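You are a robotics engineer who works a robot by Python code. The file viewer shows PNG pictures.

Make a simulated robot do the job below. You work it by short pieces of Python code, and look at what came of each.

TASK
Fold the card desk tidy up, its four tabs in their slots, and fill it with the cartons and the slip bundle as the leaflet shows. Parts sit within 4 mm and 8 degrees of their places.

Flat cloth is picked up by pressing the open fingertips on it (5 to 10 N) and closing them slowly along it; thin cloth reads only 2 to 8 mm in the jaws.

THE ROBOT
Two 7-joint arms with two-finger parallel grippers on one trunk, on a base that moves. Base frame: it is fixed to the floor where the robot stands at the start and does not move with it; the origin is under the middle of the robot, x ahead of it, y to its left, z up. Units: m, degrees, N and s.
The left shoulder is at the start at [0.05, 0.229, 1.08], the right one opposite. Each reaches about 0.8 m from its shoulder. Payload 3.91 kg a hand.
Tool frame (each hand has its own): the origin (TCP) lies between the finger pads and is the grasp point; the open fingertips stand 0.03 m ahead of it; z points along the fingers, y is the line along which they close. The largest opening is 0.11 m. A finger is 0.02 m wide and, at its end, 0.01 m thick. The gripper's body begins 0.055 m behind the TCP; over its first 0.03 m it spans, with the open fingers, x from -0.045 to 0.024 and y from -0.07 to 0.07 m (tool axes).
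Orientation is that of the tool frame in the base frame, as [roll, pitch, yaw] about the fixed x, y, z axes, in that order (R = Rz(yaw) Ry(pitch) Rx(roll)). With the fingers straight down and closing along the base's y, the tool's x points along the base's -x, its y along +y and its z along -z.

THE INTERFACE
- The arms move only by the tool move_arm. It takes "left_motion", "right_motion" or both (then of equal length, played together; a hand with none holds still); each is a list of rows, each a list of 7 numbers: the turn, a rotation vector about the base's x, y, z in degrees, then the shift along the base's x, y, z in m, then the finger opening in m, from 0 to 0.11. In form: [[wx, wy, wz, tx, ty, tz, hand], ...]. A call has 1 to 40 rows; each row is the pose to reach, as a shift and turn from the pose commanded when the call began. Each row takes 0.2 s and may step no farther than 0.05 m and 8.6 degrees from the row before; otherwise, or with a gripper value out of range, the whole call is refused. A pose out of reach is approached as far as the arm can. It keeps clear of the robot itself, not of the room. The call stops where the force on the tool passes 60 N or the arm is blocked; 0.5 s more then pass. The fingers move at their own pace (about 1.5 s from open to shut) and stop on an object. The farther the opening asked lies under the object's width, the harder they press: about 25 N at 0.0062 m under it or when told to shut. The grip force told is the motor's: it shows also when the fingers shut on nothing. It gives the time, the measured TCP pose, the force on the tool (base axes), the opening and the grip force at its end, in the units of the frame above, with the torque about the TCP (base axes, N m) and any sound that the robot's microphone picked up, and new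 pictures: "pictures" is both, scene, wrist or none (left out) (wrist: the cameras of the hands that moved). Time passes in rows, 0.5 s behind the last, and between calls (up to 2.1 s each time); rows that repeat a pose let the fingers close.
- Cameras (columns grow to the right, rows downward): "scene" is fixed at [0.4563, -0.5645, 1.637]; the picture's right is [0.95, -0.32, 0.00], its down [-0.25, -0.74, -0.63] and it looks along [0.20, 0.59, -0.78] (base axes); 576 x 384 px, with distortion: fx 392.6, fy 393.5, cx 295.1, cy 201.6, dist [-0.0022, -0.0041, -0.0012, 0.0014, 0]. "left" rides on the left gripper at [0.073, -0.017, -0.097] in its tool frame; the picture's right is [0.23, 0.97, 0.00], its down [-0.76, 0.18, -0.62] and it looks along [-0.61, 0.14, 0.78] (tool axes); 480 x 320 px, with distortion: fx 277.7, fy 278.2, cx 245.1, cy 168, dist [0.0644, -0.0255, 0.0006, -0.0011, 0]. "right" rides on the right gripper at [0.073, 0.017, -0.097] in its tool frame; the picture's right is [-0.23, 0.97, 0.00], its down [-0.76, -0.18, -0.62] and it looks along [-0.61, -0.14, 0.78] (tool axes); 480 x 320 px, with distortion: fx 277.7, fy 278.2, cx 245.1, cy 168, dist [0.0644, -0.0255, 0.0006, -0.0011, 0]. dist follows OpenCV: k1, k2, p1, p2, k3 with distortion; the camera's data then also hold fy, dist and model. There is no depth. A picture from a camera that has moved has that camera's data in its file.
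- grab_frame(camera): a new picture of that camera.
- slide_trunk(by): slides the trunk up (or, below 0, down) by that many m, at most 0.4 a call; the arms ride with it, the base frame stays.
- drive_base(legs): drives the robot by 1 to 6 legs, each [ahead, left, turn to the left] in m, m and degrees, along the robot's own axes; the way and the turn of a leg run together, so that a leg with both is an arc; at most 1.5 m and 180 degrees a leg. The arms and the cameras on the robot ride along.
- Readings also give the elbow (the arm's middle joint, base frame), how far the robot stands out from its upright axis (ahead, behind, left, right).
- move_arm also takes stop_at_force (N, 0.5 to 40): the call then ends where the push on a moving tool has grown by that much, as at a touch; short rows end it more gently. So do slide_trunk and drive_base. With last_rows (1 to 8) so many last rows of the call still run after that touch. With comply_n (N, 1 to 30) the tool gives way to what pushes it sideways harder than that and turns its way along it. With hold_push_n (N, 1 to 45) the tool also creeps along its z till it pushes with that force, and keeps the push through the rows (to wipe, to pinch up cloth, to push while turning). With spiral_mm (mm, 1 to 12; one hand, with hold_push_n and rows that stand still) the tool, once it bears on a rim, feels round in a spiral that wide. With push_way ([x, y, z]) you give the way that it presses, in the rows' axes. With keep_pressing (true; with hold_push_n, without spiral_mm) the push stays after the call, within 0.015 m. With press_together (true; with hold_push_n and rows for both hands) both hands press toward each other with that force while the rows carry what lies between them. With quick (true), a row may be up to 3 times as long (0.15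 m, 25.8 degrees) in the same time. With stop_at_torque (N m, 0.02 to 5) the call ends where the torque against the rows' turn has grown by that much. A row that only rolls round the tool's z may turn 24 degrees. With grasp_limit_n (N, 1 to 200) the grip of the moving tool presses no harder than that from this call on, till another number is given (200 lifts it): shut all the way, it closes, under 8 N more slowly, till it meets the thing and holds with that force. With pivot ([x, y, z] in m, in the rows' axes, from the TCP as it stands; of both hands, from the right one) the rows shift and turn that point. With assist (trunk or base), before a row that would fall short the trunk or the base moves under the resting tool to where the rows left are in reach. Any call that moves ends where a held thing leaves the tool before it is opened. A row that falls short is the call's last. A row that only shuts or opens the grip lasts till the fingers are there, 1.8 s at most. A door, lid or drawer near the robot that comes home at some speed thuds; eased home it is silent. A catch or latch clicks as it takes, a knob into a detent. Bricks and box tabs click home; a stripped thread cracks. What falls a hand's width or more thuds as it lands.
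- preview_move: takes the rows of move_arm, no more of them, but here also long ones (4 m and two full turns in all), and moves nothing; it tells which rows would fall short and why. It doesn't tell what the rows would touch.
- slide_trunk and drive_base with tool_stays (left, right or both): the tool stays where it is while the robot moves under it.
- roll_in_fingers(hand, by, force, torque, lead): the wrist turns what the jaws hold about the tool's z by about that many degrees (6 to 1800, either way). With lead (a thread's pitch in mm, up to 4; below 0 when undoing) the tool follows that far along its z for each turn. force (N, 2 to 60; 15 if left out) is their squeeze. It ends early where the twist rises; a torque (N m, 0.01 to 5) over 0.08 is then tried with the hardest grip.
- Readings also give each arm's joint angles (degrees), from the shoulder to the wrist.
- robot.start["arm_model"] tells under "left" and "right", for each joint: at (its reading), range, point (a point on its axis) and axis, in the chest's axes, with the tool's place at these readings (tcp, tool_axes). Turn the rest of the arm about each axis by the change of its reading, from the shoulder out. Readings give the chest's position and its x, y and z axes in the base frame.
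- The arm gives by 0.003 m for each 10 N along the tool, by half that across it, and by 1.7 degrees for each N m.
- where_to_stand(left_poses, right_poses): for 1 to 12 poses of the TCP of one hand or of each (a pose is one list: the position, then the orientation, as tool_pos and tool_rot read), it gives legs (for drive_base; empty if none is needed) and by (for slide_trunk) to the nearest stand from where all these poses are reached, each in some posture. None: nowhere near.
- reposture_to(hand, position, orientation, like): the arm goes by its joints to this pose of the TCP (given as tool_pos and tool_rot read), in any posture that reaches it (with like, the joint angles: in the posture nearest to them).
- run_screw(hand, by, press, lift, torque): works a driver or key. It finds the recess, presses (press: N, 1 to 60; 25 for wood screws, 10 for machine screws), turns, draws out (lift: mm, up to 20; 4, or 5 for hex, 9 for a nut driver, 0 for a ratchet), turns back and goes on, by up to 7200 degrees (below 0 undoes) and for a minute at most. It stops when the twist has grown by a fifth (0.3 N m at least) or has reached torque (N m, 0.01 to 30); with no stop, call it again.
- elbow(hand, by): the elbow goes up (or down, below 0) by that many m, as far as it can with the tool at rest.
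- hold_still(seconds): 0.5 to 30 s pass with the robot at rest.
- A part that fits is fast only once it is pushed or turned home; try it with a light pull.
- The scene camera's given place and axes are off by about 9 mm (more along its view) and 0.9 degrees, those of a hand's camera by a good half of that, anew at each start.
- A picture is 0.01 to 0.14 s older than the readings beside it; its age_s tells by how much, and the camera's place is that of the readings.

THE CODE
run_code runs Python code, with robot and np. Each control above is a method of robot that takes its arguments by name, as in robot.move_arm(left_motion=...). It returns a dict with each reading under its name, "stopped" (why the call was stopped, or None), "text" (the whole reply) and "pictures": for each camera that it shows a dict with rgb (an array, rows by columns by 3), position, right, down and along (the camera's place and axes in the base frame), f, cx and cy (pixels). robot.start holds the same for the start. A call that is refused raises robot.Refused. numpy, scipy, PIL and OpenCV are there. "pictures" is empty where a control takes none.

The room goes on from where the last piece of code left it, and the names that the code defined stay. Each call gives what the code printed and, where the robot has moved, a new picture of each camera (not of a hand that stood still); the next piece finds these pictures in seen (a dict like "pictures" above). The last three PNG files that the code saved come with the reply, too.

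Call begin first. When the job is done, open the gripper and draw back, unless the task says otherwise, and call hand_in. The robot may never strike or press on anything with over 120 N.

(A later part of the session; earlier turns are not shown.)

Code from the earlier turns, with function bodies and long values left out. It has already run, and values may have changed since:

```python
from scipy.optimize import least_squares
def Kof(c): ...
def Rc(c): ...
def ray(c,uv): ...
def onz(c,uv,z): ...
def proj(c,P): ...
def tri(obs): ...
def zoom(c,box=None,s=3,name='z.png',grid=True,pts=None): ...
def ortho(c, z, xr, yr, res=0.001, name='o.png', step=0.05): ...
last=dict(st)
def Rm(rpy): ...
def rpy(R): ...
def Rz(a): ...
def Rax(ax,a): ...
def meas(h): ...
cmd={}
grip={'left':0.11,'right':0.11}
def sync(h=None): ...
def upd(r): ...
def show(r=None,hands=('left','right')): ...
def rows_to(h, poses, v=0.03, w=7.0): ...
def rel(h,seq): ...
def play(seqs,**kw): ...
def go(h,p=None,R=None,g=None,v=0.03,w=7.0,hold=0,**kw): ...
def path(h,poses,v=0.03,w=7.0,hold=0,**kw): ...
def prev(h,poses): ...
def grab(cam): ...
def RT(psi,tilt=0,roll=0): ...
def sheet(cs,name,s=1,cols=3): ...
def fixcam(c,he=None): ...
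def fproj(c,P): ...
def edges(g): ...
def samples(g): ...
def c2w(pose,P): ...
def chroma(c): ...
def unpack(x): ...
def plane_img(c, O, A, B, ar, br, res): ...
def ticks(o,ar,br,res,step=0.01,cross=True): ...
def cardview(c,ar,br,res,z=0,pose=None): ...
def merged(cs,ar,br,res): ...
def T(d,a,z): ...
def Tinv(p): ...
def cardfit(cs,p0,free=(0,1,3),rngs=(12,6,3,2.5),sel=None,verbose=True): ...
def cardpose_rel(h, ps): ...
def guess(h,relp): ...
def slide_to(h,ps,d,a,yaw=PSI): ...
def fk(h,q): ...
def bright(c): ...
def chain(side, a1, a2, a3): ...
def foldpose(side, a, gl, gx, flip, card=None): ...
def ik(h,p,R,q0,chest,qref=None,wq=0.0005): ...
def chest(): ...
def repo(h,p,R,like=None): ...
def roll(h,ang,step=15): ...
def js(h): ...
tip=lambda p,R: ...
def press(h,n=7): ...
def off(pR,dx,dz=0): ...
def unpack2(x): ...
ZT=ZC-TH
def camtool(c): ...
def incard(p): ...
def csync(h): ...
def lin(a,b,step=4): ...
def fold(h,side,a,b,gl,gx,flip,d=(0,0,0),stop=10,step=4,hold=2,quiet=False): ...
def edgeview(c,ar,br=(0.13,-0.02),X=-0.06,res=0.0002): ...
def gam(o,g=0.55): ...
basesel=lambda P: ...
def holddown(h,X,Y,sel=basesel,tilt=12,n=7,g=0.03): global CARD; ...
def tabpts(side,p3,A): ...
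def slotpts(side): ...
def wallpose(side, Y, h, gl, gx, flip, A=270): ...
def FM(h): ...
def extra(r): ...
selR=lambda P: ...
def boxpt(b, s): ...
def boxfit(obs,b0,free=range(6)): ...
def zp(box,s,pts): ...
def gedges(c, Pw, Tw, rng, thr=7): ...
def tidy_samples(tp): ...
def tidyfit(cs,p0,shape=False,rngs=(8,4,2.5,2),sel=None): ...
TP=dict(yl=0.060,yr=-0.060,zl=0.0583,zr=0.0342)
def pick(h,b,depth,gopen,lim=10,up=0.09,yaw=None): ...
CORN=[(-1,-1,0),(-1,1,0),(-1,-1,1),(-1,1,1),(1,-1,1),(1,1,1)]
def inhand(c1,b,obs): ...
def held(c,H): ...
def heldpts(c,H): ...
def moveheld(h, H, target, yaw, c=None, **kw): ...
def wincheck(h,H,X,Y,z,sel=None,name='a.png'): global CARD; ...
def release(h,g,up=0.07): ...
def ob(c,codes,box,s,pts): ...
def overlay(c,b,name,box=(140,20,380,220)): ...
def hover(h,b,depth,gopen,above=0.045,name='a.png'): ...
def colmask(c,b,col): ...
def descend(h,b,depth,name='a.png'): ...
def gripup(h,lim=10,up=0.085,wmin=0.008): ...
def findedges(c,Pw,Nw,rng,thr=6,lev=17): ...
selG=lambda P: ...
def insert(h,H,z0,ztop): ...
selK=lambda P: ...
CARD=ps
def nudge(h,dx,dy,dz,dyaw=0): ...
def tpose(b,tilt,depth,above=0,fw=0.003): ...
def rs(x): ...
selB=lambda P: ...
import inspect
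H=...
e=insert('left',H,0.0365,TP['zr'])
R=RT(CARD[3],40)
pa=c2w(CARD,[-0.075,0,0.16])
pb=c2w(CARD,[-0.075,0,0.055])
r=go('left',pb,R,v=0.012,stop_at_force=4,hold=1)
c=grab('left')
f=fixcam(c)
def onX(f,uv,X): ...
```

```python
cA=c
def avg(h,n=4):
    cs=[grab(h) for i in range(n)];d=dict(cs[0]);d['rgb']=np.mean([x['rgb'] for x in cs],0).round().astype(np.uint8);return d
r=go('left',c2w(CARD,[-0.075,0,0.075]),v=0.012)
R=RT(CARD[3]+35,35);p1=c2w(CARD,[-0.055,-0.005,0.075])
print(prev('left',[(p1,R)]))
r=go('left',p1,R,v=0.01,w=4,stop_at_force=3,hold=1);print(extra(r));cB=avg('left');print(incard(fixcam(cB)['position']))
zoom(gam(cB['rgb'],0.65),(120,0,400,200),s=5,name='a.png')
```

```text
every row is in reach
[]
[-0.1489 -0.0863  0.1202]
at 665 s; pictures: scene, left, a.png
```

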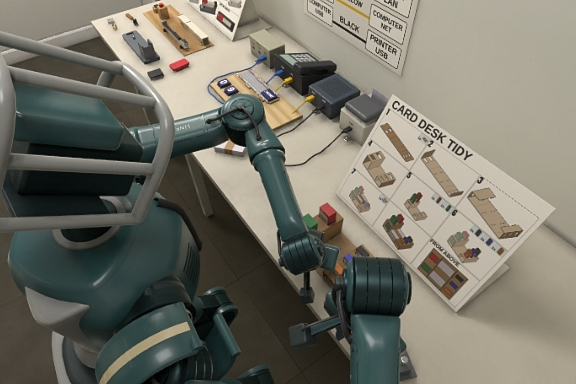

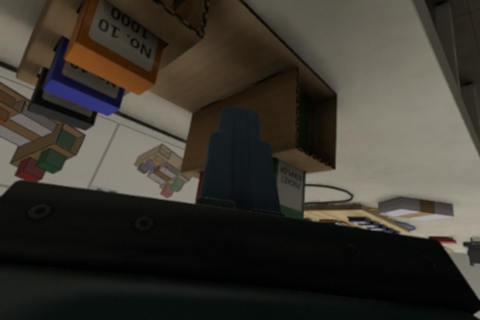

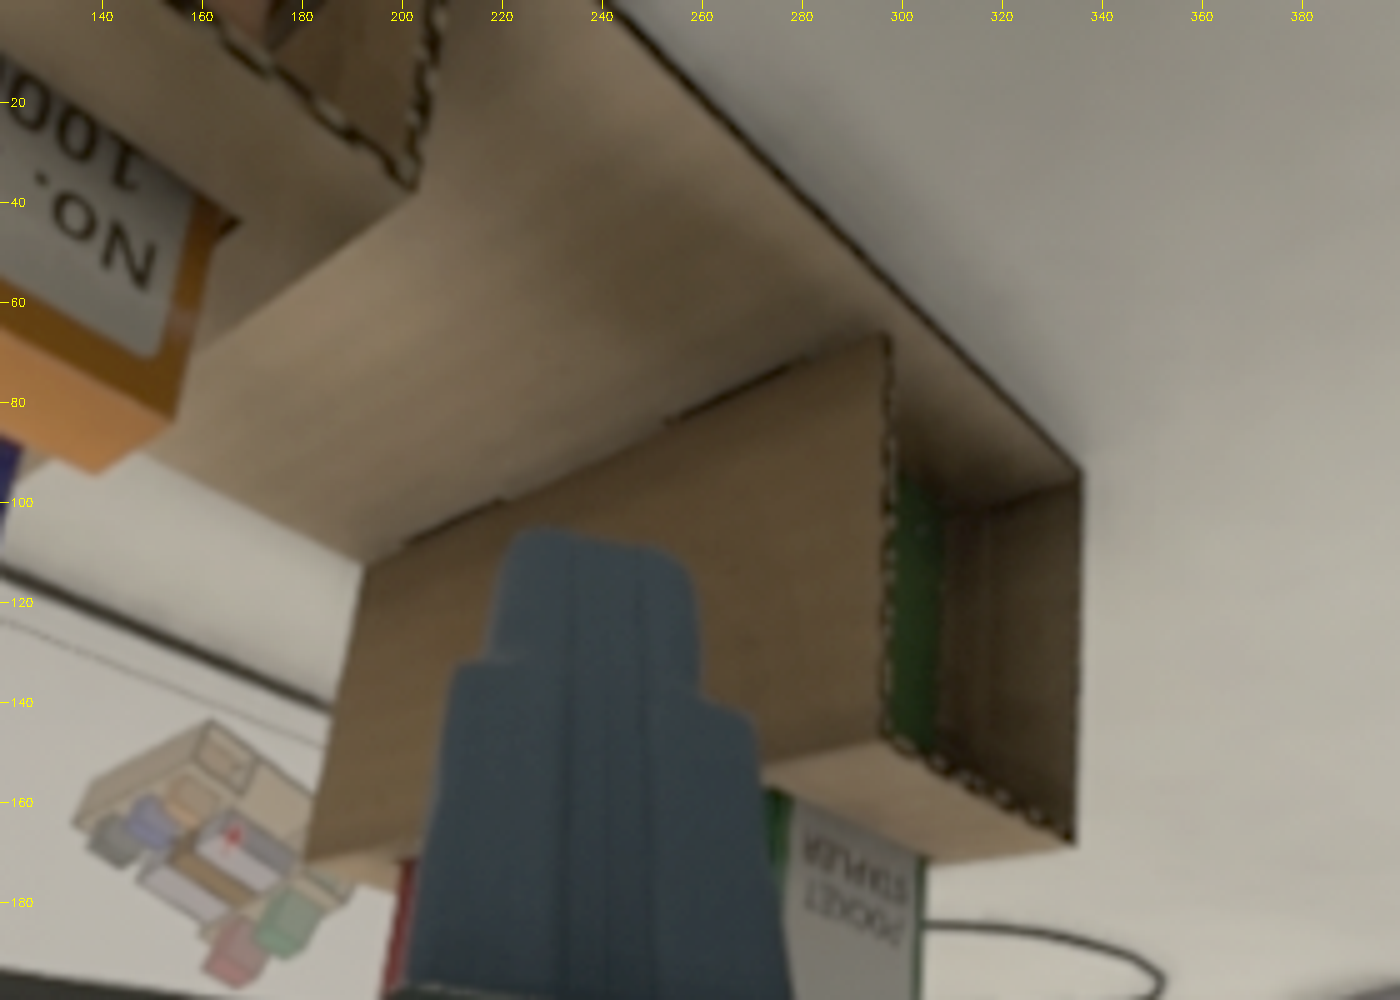

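```python
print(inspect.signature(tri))
def tri2(obs):
    x0=c2w(CARD,[0,0,0.02]).ravel()
    s=least_squares(lambda x:np.concatenate([fproj(fixcam(c),x)[0]-np.array(uv) for c,uv in obs]),x0,x_scale=1e-3);return incard(s.x).round(4),round(float(np.abs(s.fun).max()),2)
print('tall foot',tri2([(cA,(304.8,84.5)),(cB,(296.5,66.3))]))
print('tall top',tri2([(cA,(298,177)),(cB,(296,147))]))
print('tall outer base',tri2([(cA,(382,91.5)),(cB,(336,93.5))]))
print('tall outer top',tri2([(cA,(377.5,187.5)),(cB,(334.5,168))]))
r=go('left',c2w(CARD,[-0.085,-0.005,0.10]),v=0.012)
R=RT(CARD[3]-30,30);p1=c2w(CARD,[-0.075,-0.005,0.10])
print(prev('left',[(p1,R)]))
r=go('left',p1,R,v=0.01,w=4,stop_at_force=3,hold=1);print(extra(r));cC=avg('left');print(incard(fixcam(cC)['position']))
zoom(gam(cC['rgb'],0.65),(100,0,380,200),s=5,name='a.png')
```

```text
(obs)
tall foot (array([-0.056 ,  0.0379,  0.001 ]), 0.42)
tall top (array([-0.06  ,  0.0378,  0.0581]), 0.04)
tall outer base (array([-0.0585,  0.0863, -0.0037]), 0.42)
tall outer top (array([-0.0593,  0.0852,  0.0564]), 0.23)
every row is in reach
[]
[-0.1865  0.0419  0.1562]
at 670 s; pictures: scene, left, a.png
```

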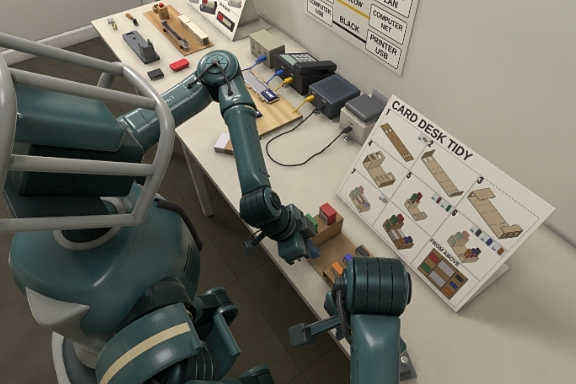

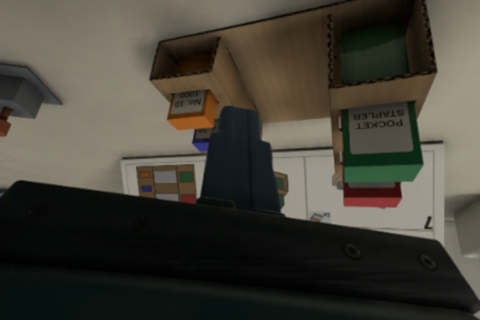

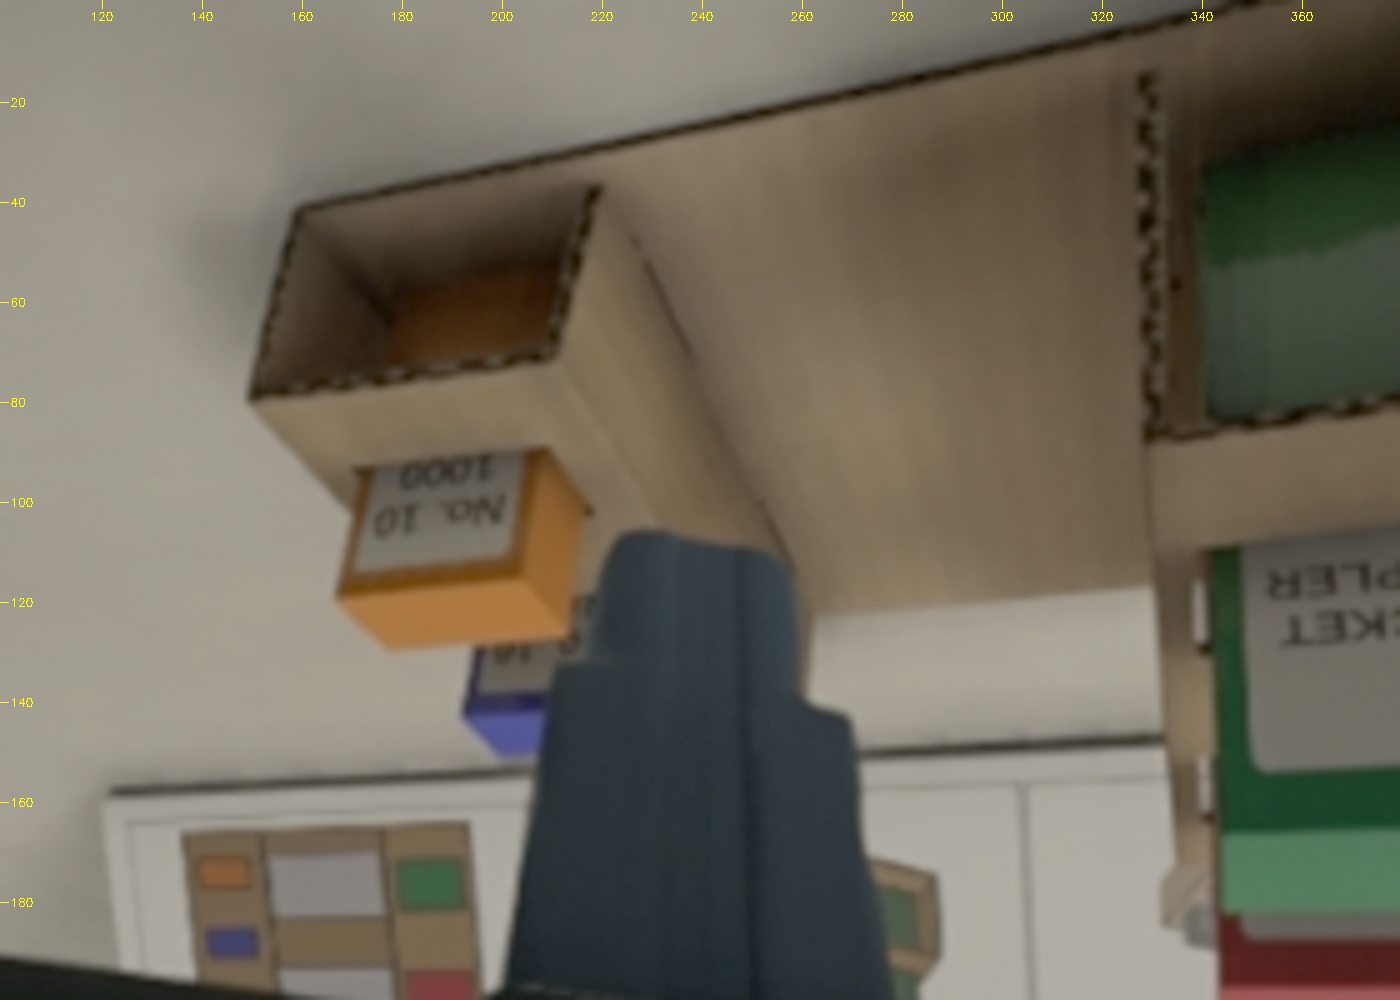

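```python
r=go('left',c2w(CARD,[-0.085,-0.005,0.15]),v=0.015)
R=RT(CARD[3]);r=go('left',c2w(CARD,[0,0.046,0.15]),R,v=0.015,w=4,hold=2);c=csync('left')
CARD=tidyfit([c],CARD,sel=lambda P:np.abs(P[:,0])>0.059,rngs=(5,3,2)) if False else CARD
print(incard(cmd['left'][0]))
r=go('left',c2w(CARD,[0,0.046,0.15]),R,v=0.015,hold=1)
c=grab('left');f=fixcam(c);zoom(gam(c['rgb'],0.7),(100,0,380,200),s=5,name='a.png',pts=fproj(f,c2w(CARD,tidy_samples(TP)[0])))
```

```text
[0.0003 0.0458 0.1506]
at 675 s; pictures: scene, left, a.png
```

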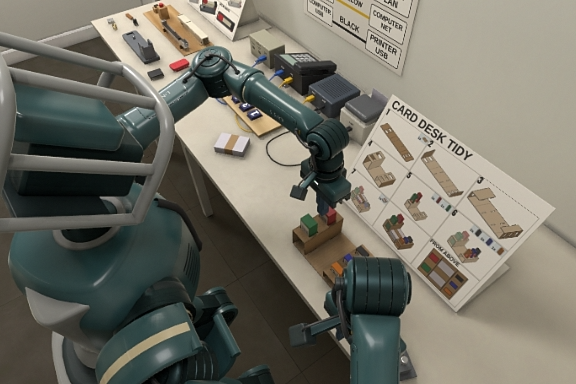

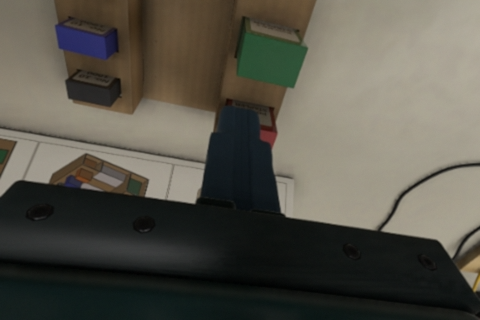

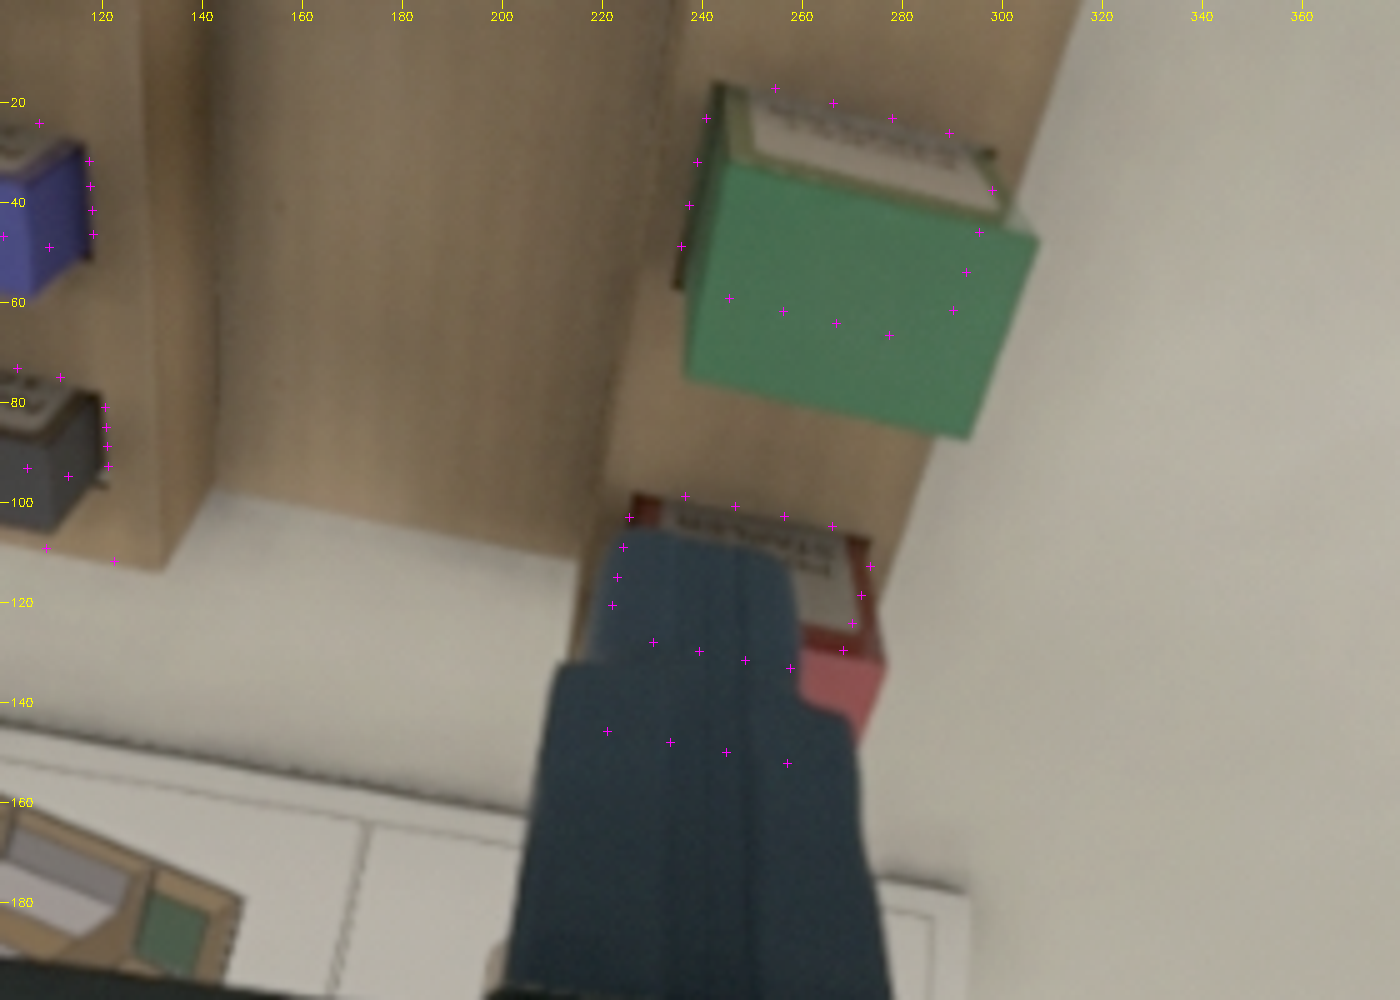

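```python
r=go('left',c2w(CARD,[0,0.046,0.096]),v=0.005,stop_at_force=2,hold=1);print(extra(r),incard(meas('left')[0]))
if not r['stopped']:
    cb=grab('left');sb=grab('scene')
    r=go('left',c2w(CARD,[0,0.046,0.082]),v=0.001,stop_at_force=2);print(extra(r),incard(meas('left')[0]),*FM('left'))
    ct=grab('left')
    p,R=cmd['left']
    r=play({'left':[(p,R,grip['left'])]*8},hold_push_n=8,push_way=[0,0,-1]);print(r['text'][:1200]);print(incard(meas('left')[0]))
    cp=grab('left')
    p,R=cmd['left'];r=go('left',p+[0,0,0.008],v=0.003,hold=1);print(extra(r),*FM('left'))
    zoom(gam(cp['rgb'],0.7),(100,0,380,200),s=5,name='a.png',pts=fproj(fixcam(cp),c2w(CARD,tidy_samples(TP)[0])))
```

```text
[] [-0.0008  0.0466  0.0961]
["stopped in row 11 (left hand): the force on the tool changed by as much as was asked; the commanded pose now lies on the row's line, as far along as the tool got"] [-0.0017  0.0469  0.089 ] F [-0.4 -0.7  0.6] M [-0.01 -0.05 -0.01]
time: 681.7
left_tool_pos: [0.6807, -0.0846, 0.8908]
left_tool_rot: [-179.9, 0.0, -163.3]
left_ft_force: [-1.2, -1.1, 6.4]
left_mean force: [-0.83, -1.15, 6.5]
left_moment: [-0.03, 0.07, 0.04]
left_gripper_width: 0.0
left_grasp_force: 11.2
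left_joint angles: [99.9, 11.4, -101.9, 90.0, -80.2, 80.0, -98.5]
left_elbow: [0.5365, 0.1763, 1.1312]
right_tool_pos: [0.5916, -0.4188, 1.0586]
right_tool_rot: [-179.6, -0.1, -167.8]
right_ft_force: [-0.5, -0.1, -0.3]
right_mean force: [-0.1, -0.1, -0.06]
right_moment: [0.0, -0.04, 0.0]
right_gripper_width: 0.0506
right_grasp_force: 0.0
right_joint angles: [114.8, 79.4, -78.4, 127.6, -62.7, 114.9, -125.6]
right_elbow: [0.4726, -0.6566, 1.1161]
left joints allow a turn about the tool's z of: [70.0, -300.0]
trunk travel left (down, up): [-0.299, 0.204]
robot x, y, heading: [0.2431, -0.1618, 12.0]
stands out: [0.487, 0.295, 0.331, 0.594]
chest position: [0.2449, -0.1632, 1.079]
chest axes: [[0.9785, 0.2062, 0.0007], [-0.2062, 0.9785, 0.0001], [-0.0006, -0.0002, 1.0]]
[-0.001   0.0453  0.0875]
[] F [ 0.4 -0.5  0.2] M [ 0.    0.01 -0.03]
at 683 s; pictures: scene, left, a.png
```

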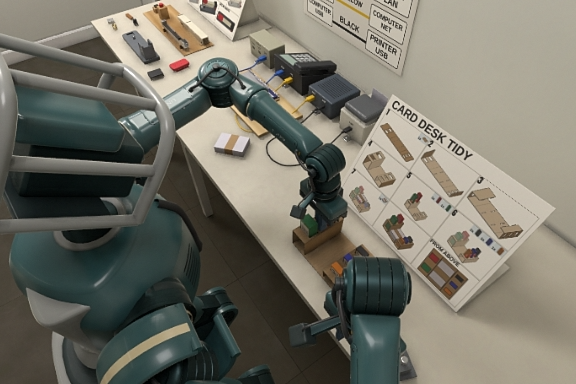

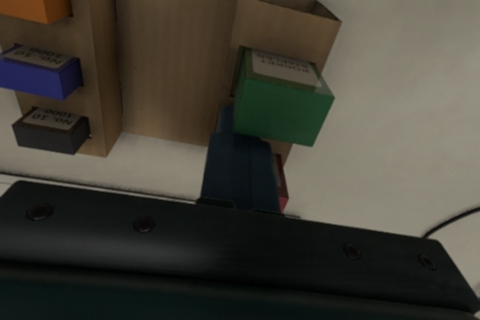

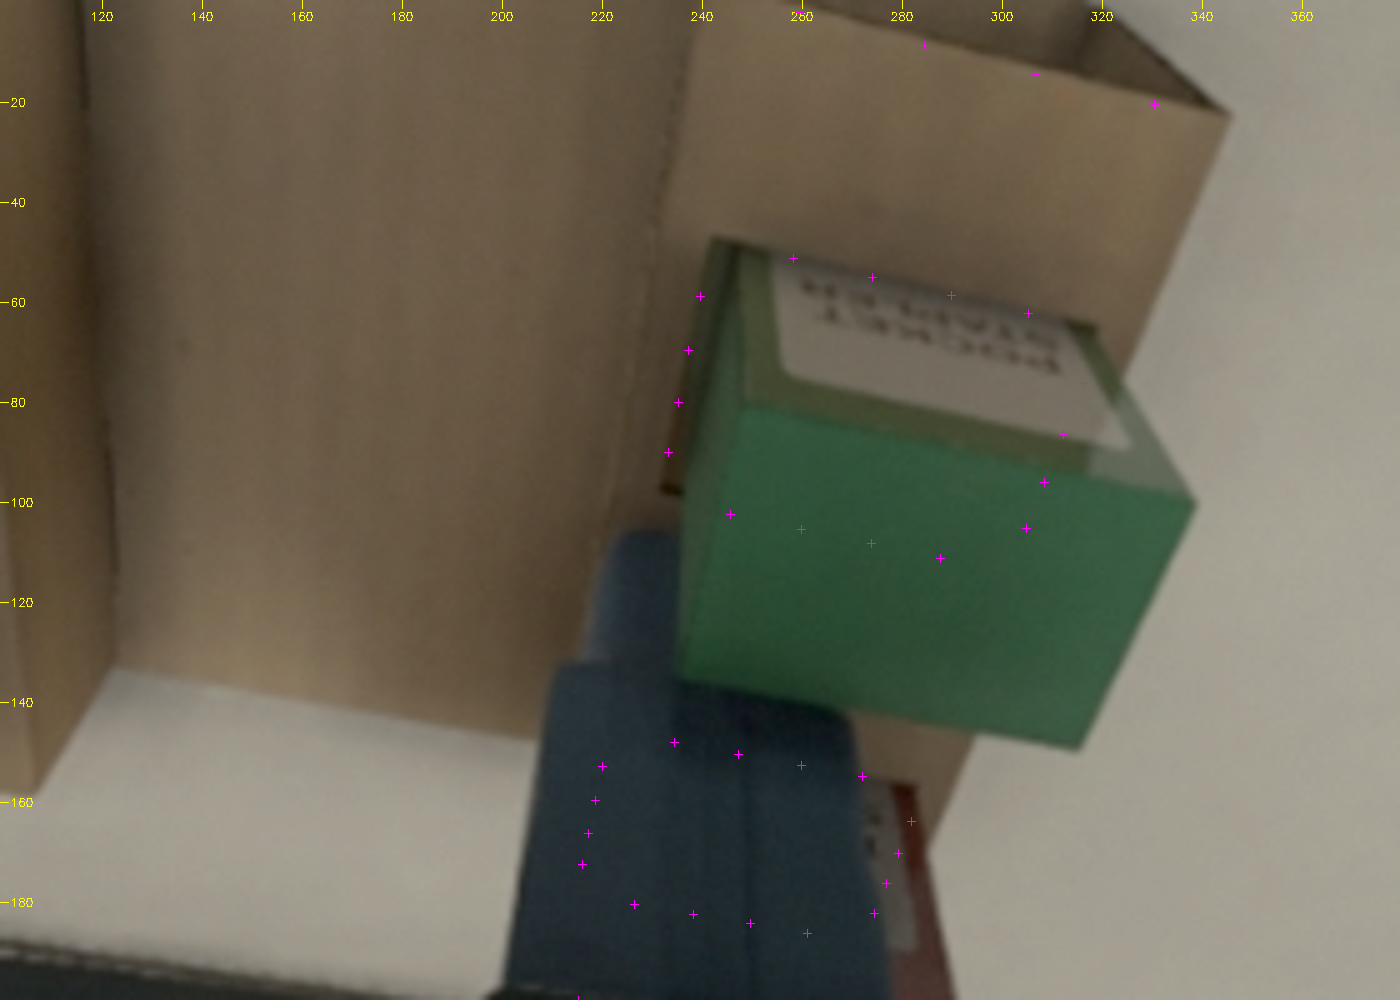

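```python
def presstest(X,Y,z,n=8):
    r=go('left',c2w(CARD,[X,Y,0.15]),RT(CARD[3]),v=0.015,hold=1);csync('left');r=go('left',c2w(CARD,[X,Y,0.15]),RT(CARD[3]))
    r=go('left',c2w(CARD,[X,Y,z+0.03+0.007]),v=0.005,stop_at_force=2,hold=1);print(extra(r),incard(meas('left')[0]))
    if r['stopped']: return
    r=go('left',c2w(CARD,[X,Y,z+0.03-0.006]),v=0.001,stop_at_force=2);print(extra(r),incard(meas('left')[0]),*FM('left'))
    ct=grab('left');p,R=cmd['left']
    r=play({'left':[(p,R,grip['left'])]*10},hold_push_n=n,push_way=[0,0,-1]);print(extra(r),incard(meas('left')[0]),*FM('left'))
    cp=grab('left')
    p,R=cmd['left'];r=go('left',p+[0,0,0.008],v=0.003,hold=1);print(extra(r),*FM('left'))
    r=go('left',p+[0,0,0.085],v=0.012);print(extra(r));return ct,cp
p,R=cmd['left'];r=go('left',p+[0,0,0.055],v=0.008);print(extra(r))
o1=presstest(-0.0585,-0.046,TP['zr'])
if o1: 
    o2=presstest(0.0585,-0.046,TP['zr'])
    zoom(gam(o1[1]['rgb'],0.7),(100,0,380,200),s=4,name='a.png')
    if o2: zoom(gam(o2[1]['rgb'],0.7),(100,0,380,200),s=4,name='b.png')
```

```text
[]
[] [-0.0601 -0.0466  0.0721]
["stopped in row 9 (left hand): the force on the tool changed by as much as was asked; the commanded pose now lies on the row's line, as far along as the tool got"] [-0.0601 -0.0466  0.0648] F [0.8 0.4 1. ] M [ 0.01 -0.04  0.03]
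[] [-0.0596 -0.0471  0.0627] F [-0.2  2.5  8.3] M [ 0.02 -0.03  0.04]
[] F [0.2 0.5 0.2] M [-0.02  0.01  0.03]
[]
[] [ 0.0572 -0.0469  0.0695]
["stopped in row 9 (left hand): the force on the tool changed by as much as was asked; the commanded pose now lies on the row's line, as far along as the tool got"] [ 0.0591 -0.0475  0.0644] F [ 0.5  0.3 -0.1] M [ 0.02 -0.01  0.  ]
[] [ 0.0592 -0.0474  0.0642] F [0.  0.4 7.7] M [0.03 0.05 0.01]
[] F [0.2 0.5 0.3] M [-0.01  0.02  0.02]
[]
at 711 s; pictures: scene, left, a.png, b.png
```

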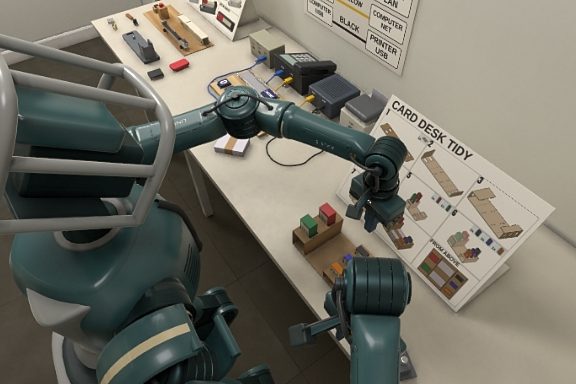

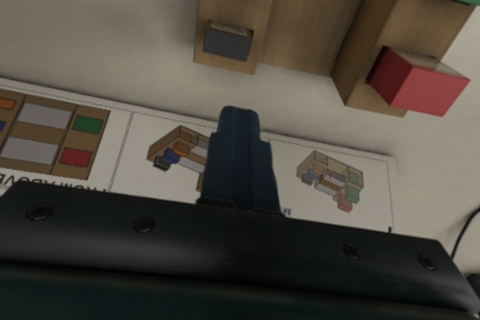

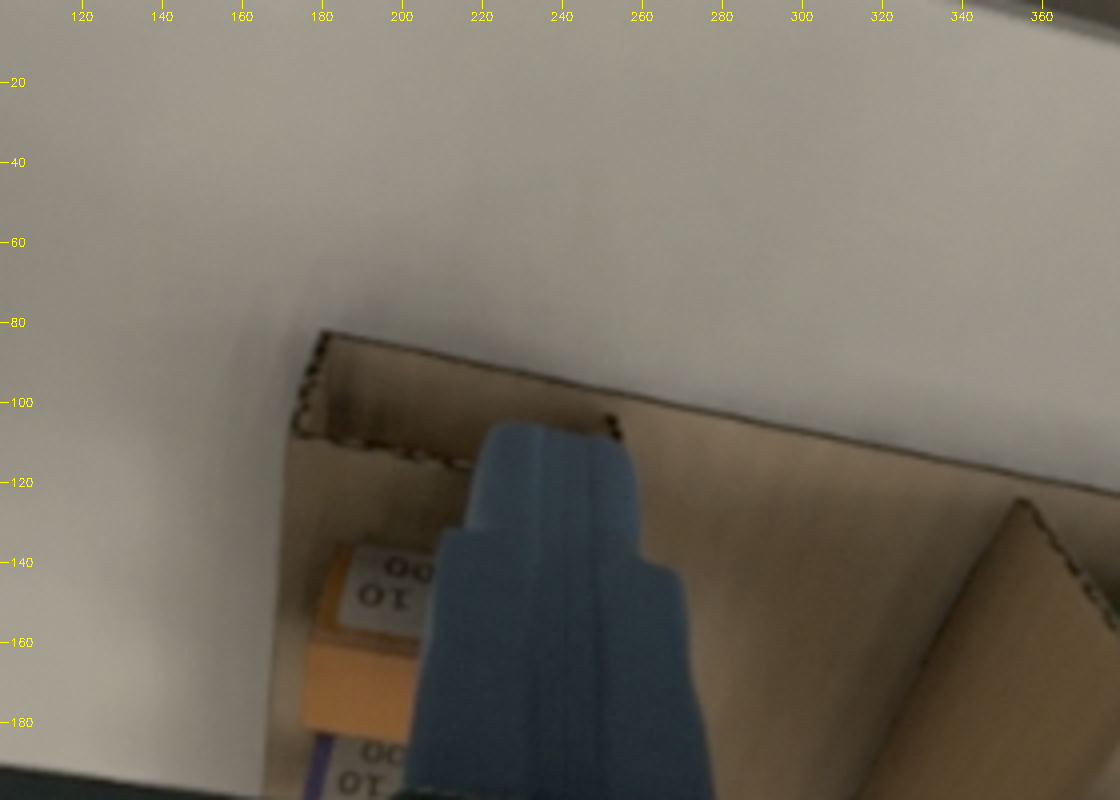

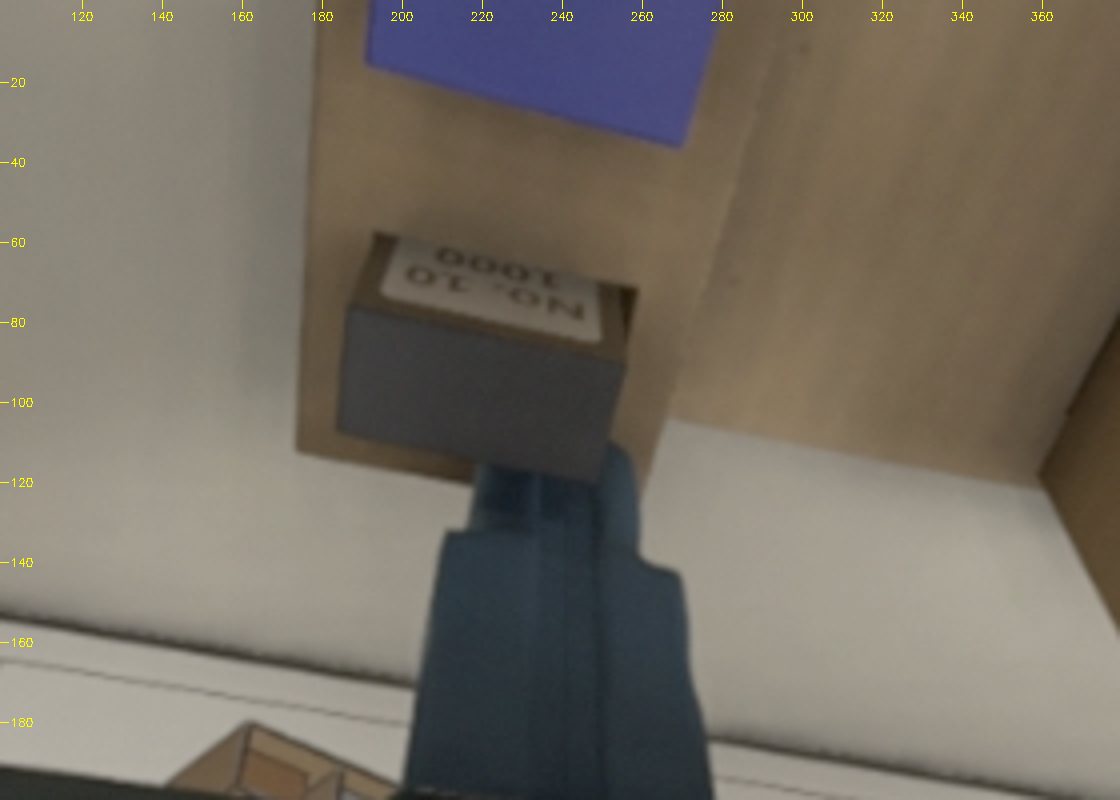

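```python
pA=c2w(CARD,[-0.02,-0.02,0.19]);RA=RT(CARD[3]+10)
pB=np.array([0.56,0.34,0.96]);RB=RT(57,12)
print(prev('left',[(pA,RA),(pB,RB),([0.55,0.33,0.835],RB),(pB,RB),(c2w(CARD,[0,0,0.19]),RT(CARD[3]+90,12)),(c2w(CARD,[0,0,0.035]),RT(CARD[3]+90,12))]))
r=go('left',pA,RA,v=0.02,w=4);r=go('left',pB+[0,0,0.03],RB,g=0.11,v=0.025,w=4);r=go('left',pB,RB,v=0.015,hold=2);print(extra(r),last['left_joint angles'])
c=csync('left');zoom(gam(c['rgb'],0.9),(100,0,380,200),s=5,name='a.png')
```

```text
every row is in reach
[] [109.1, 80.9, -99.5, 111.1, -95.6, 94.4, -106.0]
at 719 s; pictures: scene, left, a.png
```

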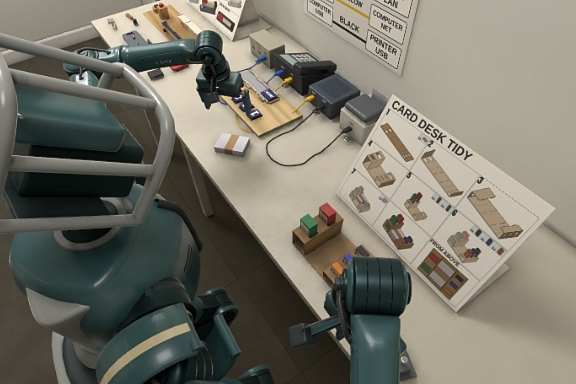

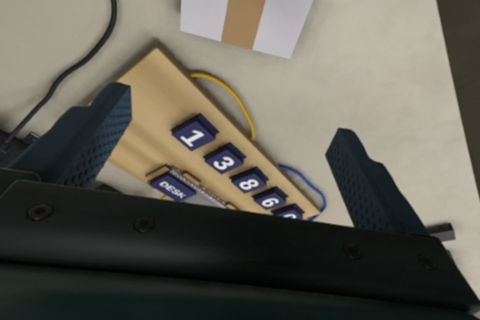

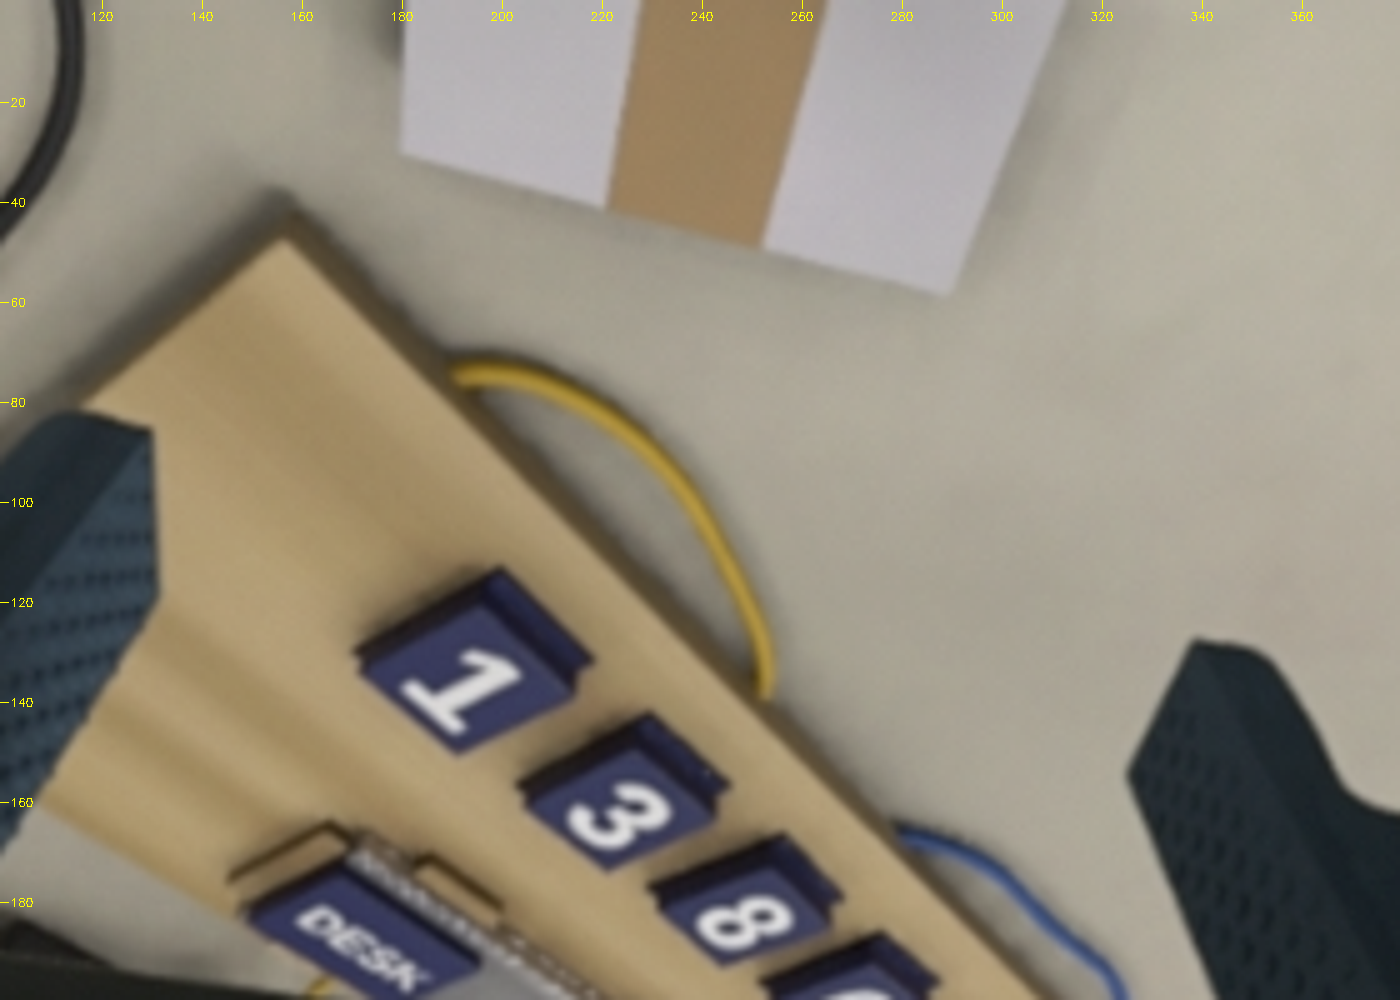

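```python
cb0=c;f=fixcam(c)
print(onz(f,(179.5,30),ZT+0.021),onz(f,(289,58.5),ZT+0.021))
d=Rz(57)@[1,0,0]
r=go('left',np.array([0.55,0.33,0.905])-0.03*d,RB,v=0.012,hold=2);print(extra(r),last['left_joint angles'])
c=csync('left');cb1=c;zoom(gam(c['rgb'],0.9),(100,0,380,200),s=5,name='a.png')
```

```text
[0.6098 0.3257 0.8217] [0.5346 0.3768 0.8217]
[] [103.6, 84.7, -102.0, 121.8, -99.7, 89.0, -97.7]
at 720 s; pictures: scene, left, a.png
```

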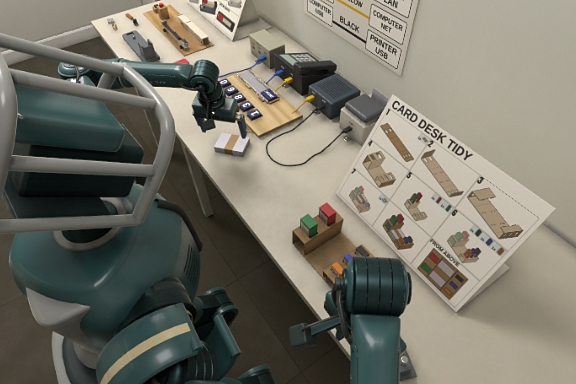

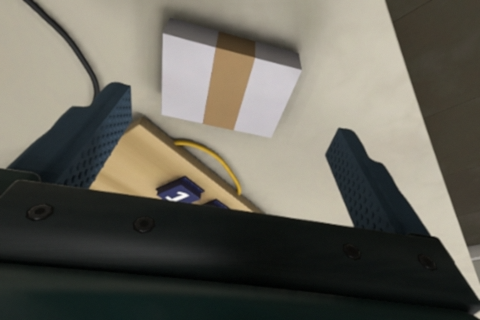

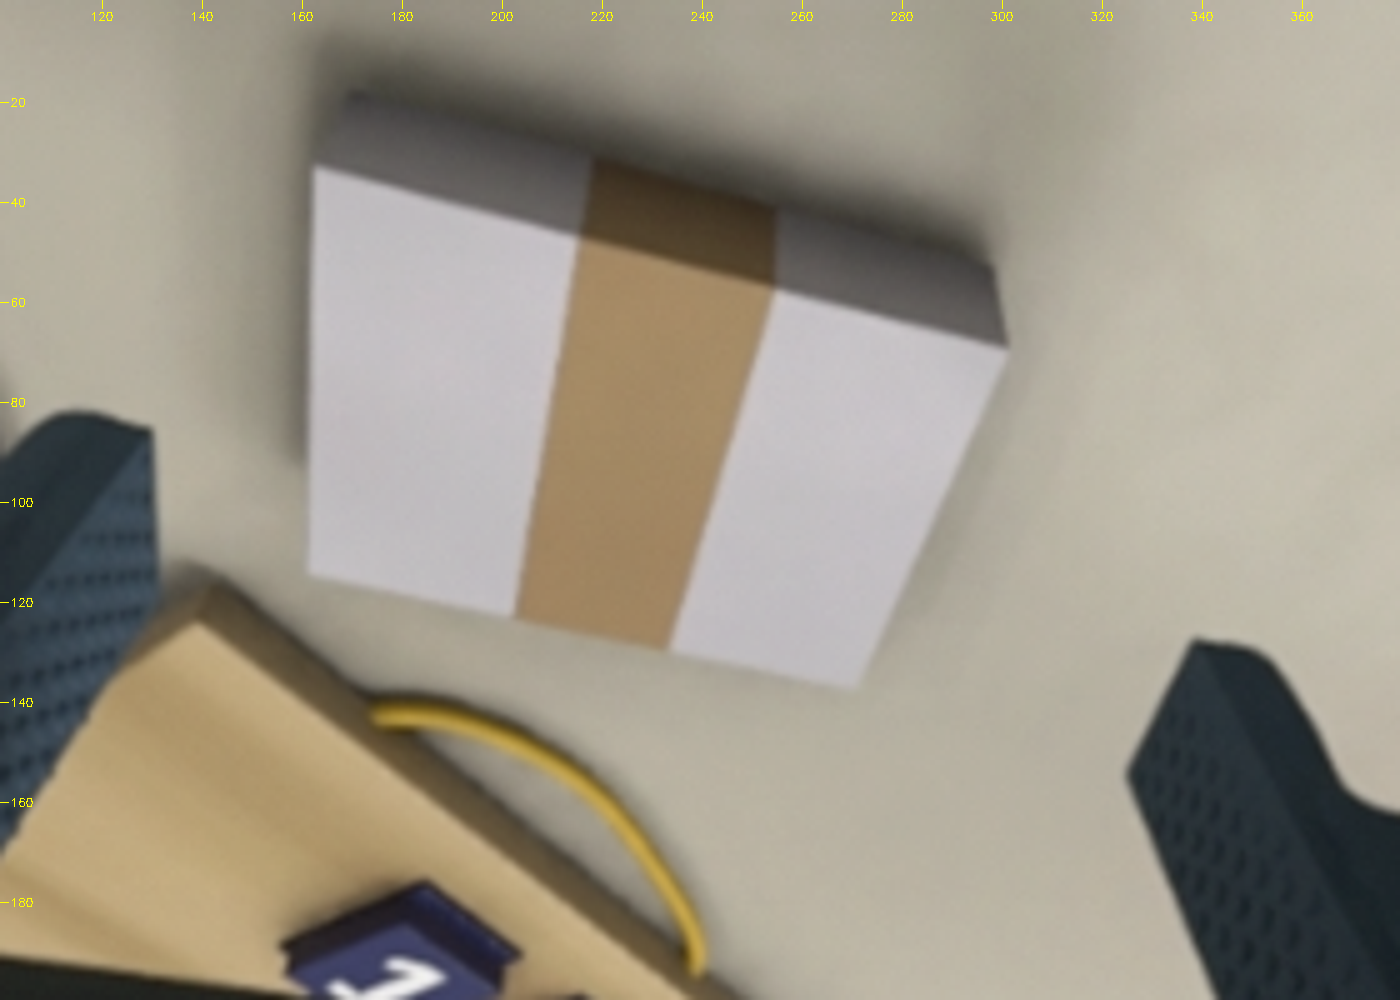

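```python
B1=(100,0)
obs=ob(cb1,CORN,B1,5,[(347,90),(992,265),(314,165),(1009,349),(307,574),(857,690)])+ob(cb0,CORN[4:],B1,5,[(399,153),(948,296)])
BUN=boxfit(obs,[0.555,0.325,56,0.063,0.092,0.021])
overlay(cb1,BUN,'a.png',box=(100,0,380,200))
```

```text
box [ 0.553   0.3248 55.7172  0.0651  0.091   0.0215] rms 0.56
at 720 s; pictures: a.png
```

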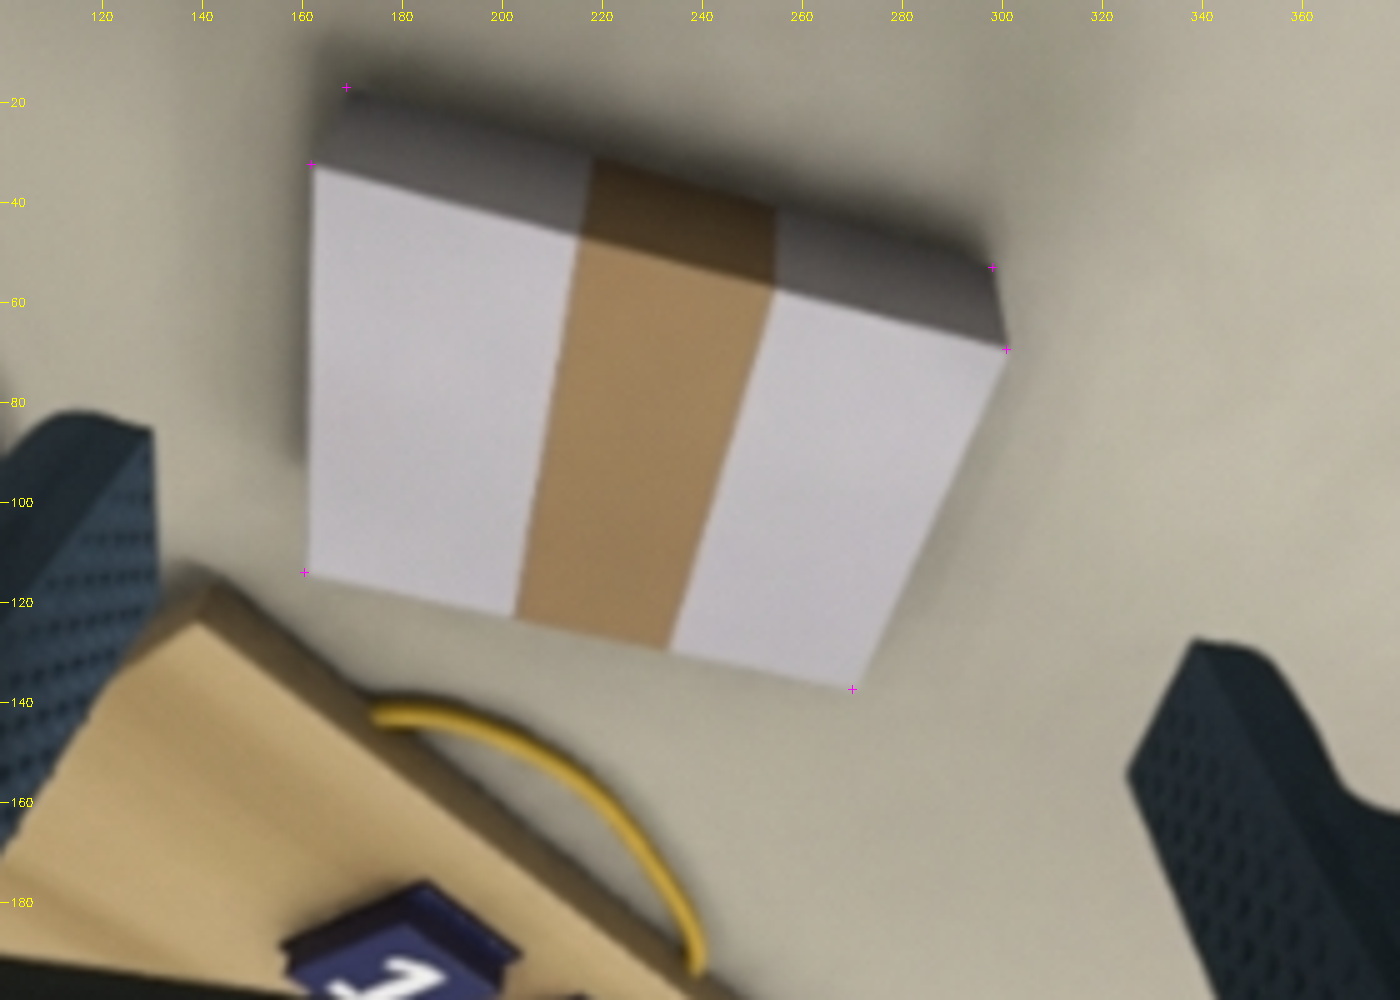

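```python
f=fixcam(cb1);print('cable',onz(f,(97,90),ZT),onz(f,(60,35),ZT),'board',onz(f,(142,116),ZT))
RB=RT(BUN[2],12);d=Rz(BUN[2])@[1,0,0]
pG=np.array([BUN[0],BUN[1],ZT+0.0350])-0.0046*d
r=go('left',pG+[0,0,0.035],RB,v=0.01,hold=2);c=csync('left');overlay(c,BUN,'b.png',box=(100,0,380,200))
r=go('left',pG+[0,0,0.035],RB)
r=go('left',pG,RB,v=0.004,stop_at_force=2.5,hold=1);print(extra(r),*FM('left'),meas('left')[0]-pG)
c=grab('left');overlay(c,BUN,'a.png',box=(100,0,380,200))
```

```text
cable [0.6591 0.3023 0.8007] [0.6506 0.2587 0.8007] board [0.6407 0.3365 0.8007]
[] F [0.2 0.6 0.8] M [0.02 0.02 0.01] [-0.0011 -0.0016 -0.0004]
at 725 s; pictures: scene, left, b.png, a.png
```

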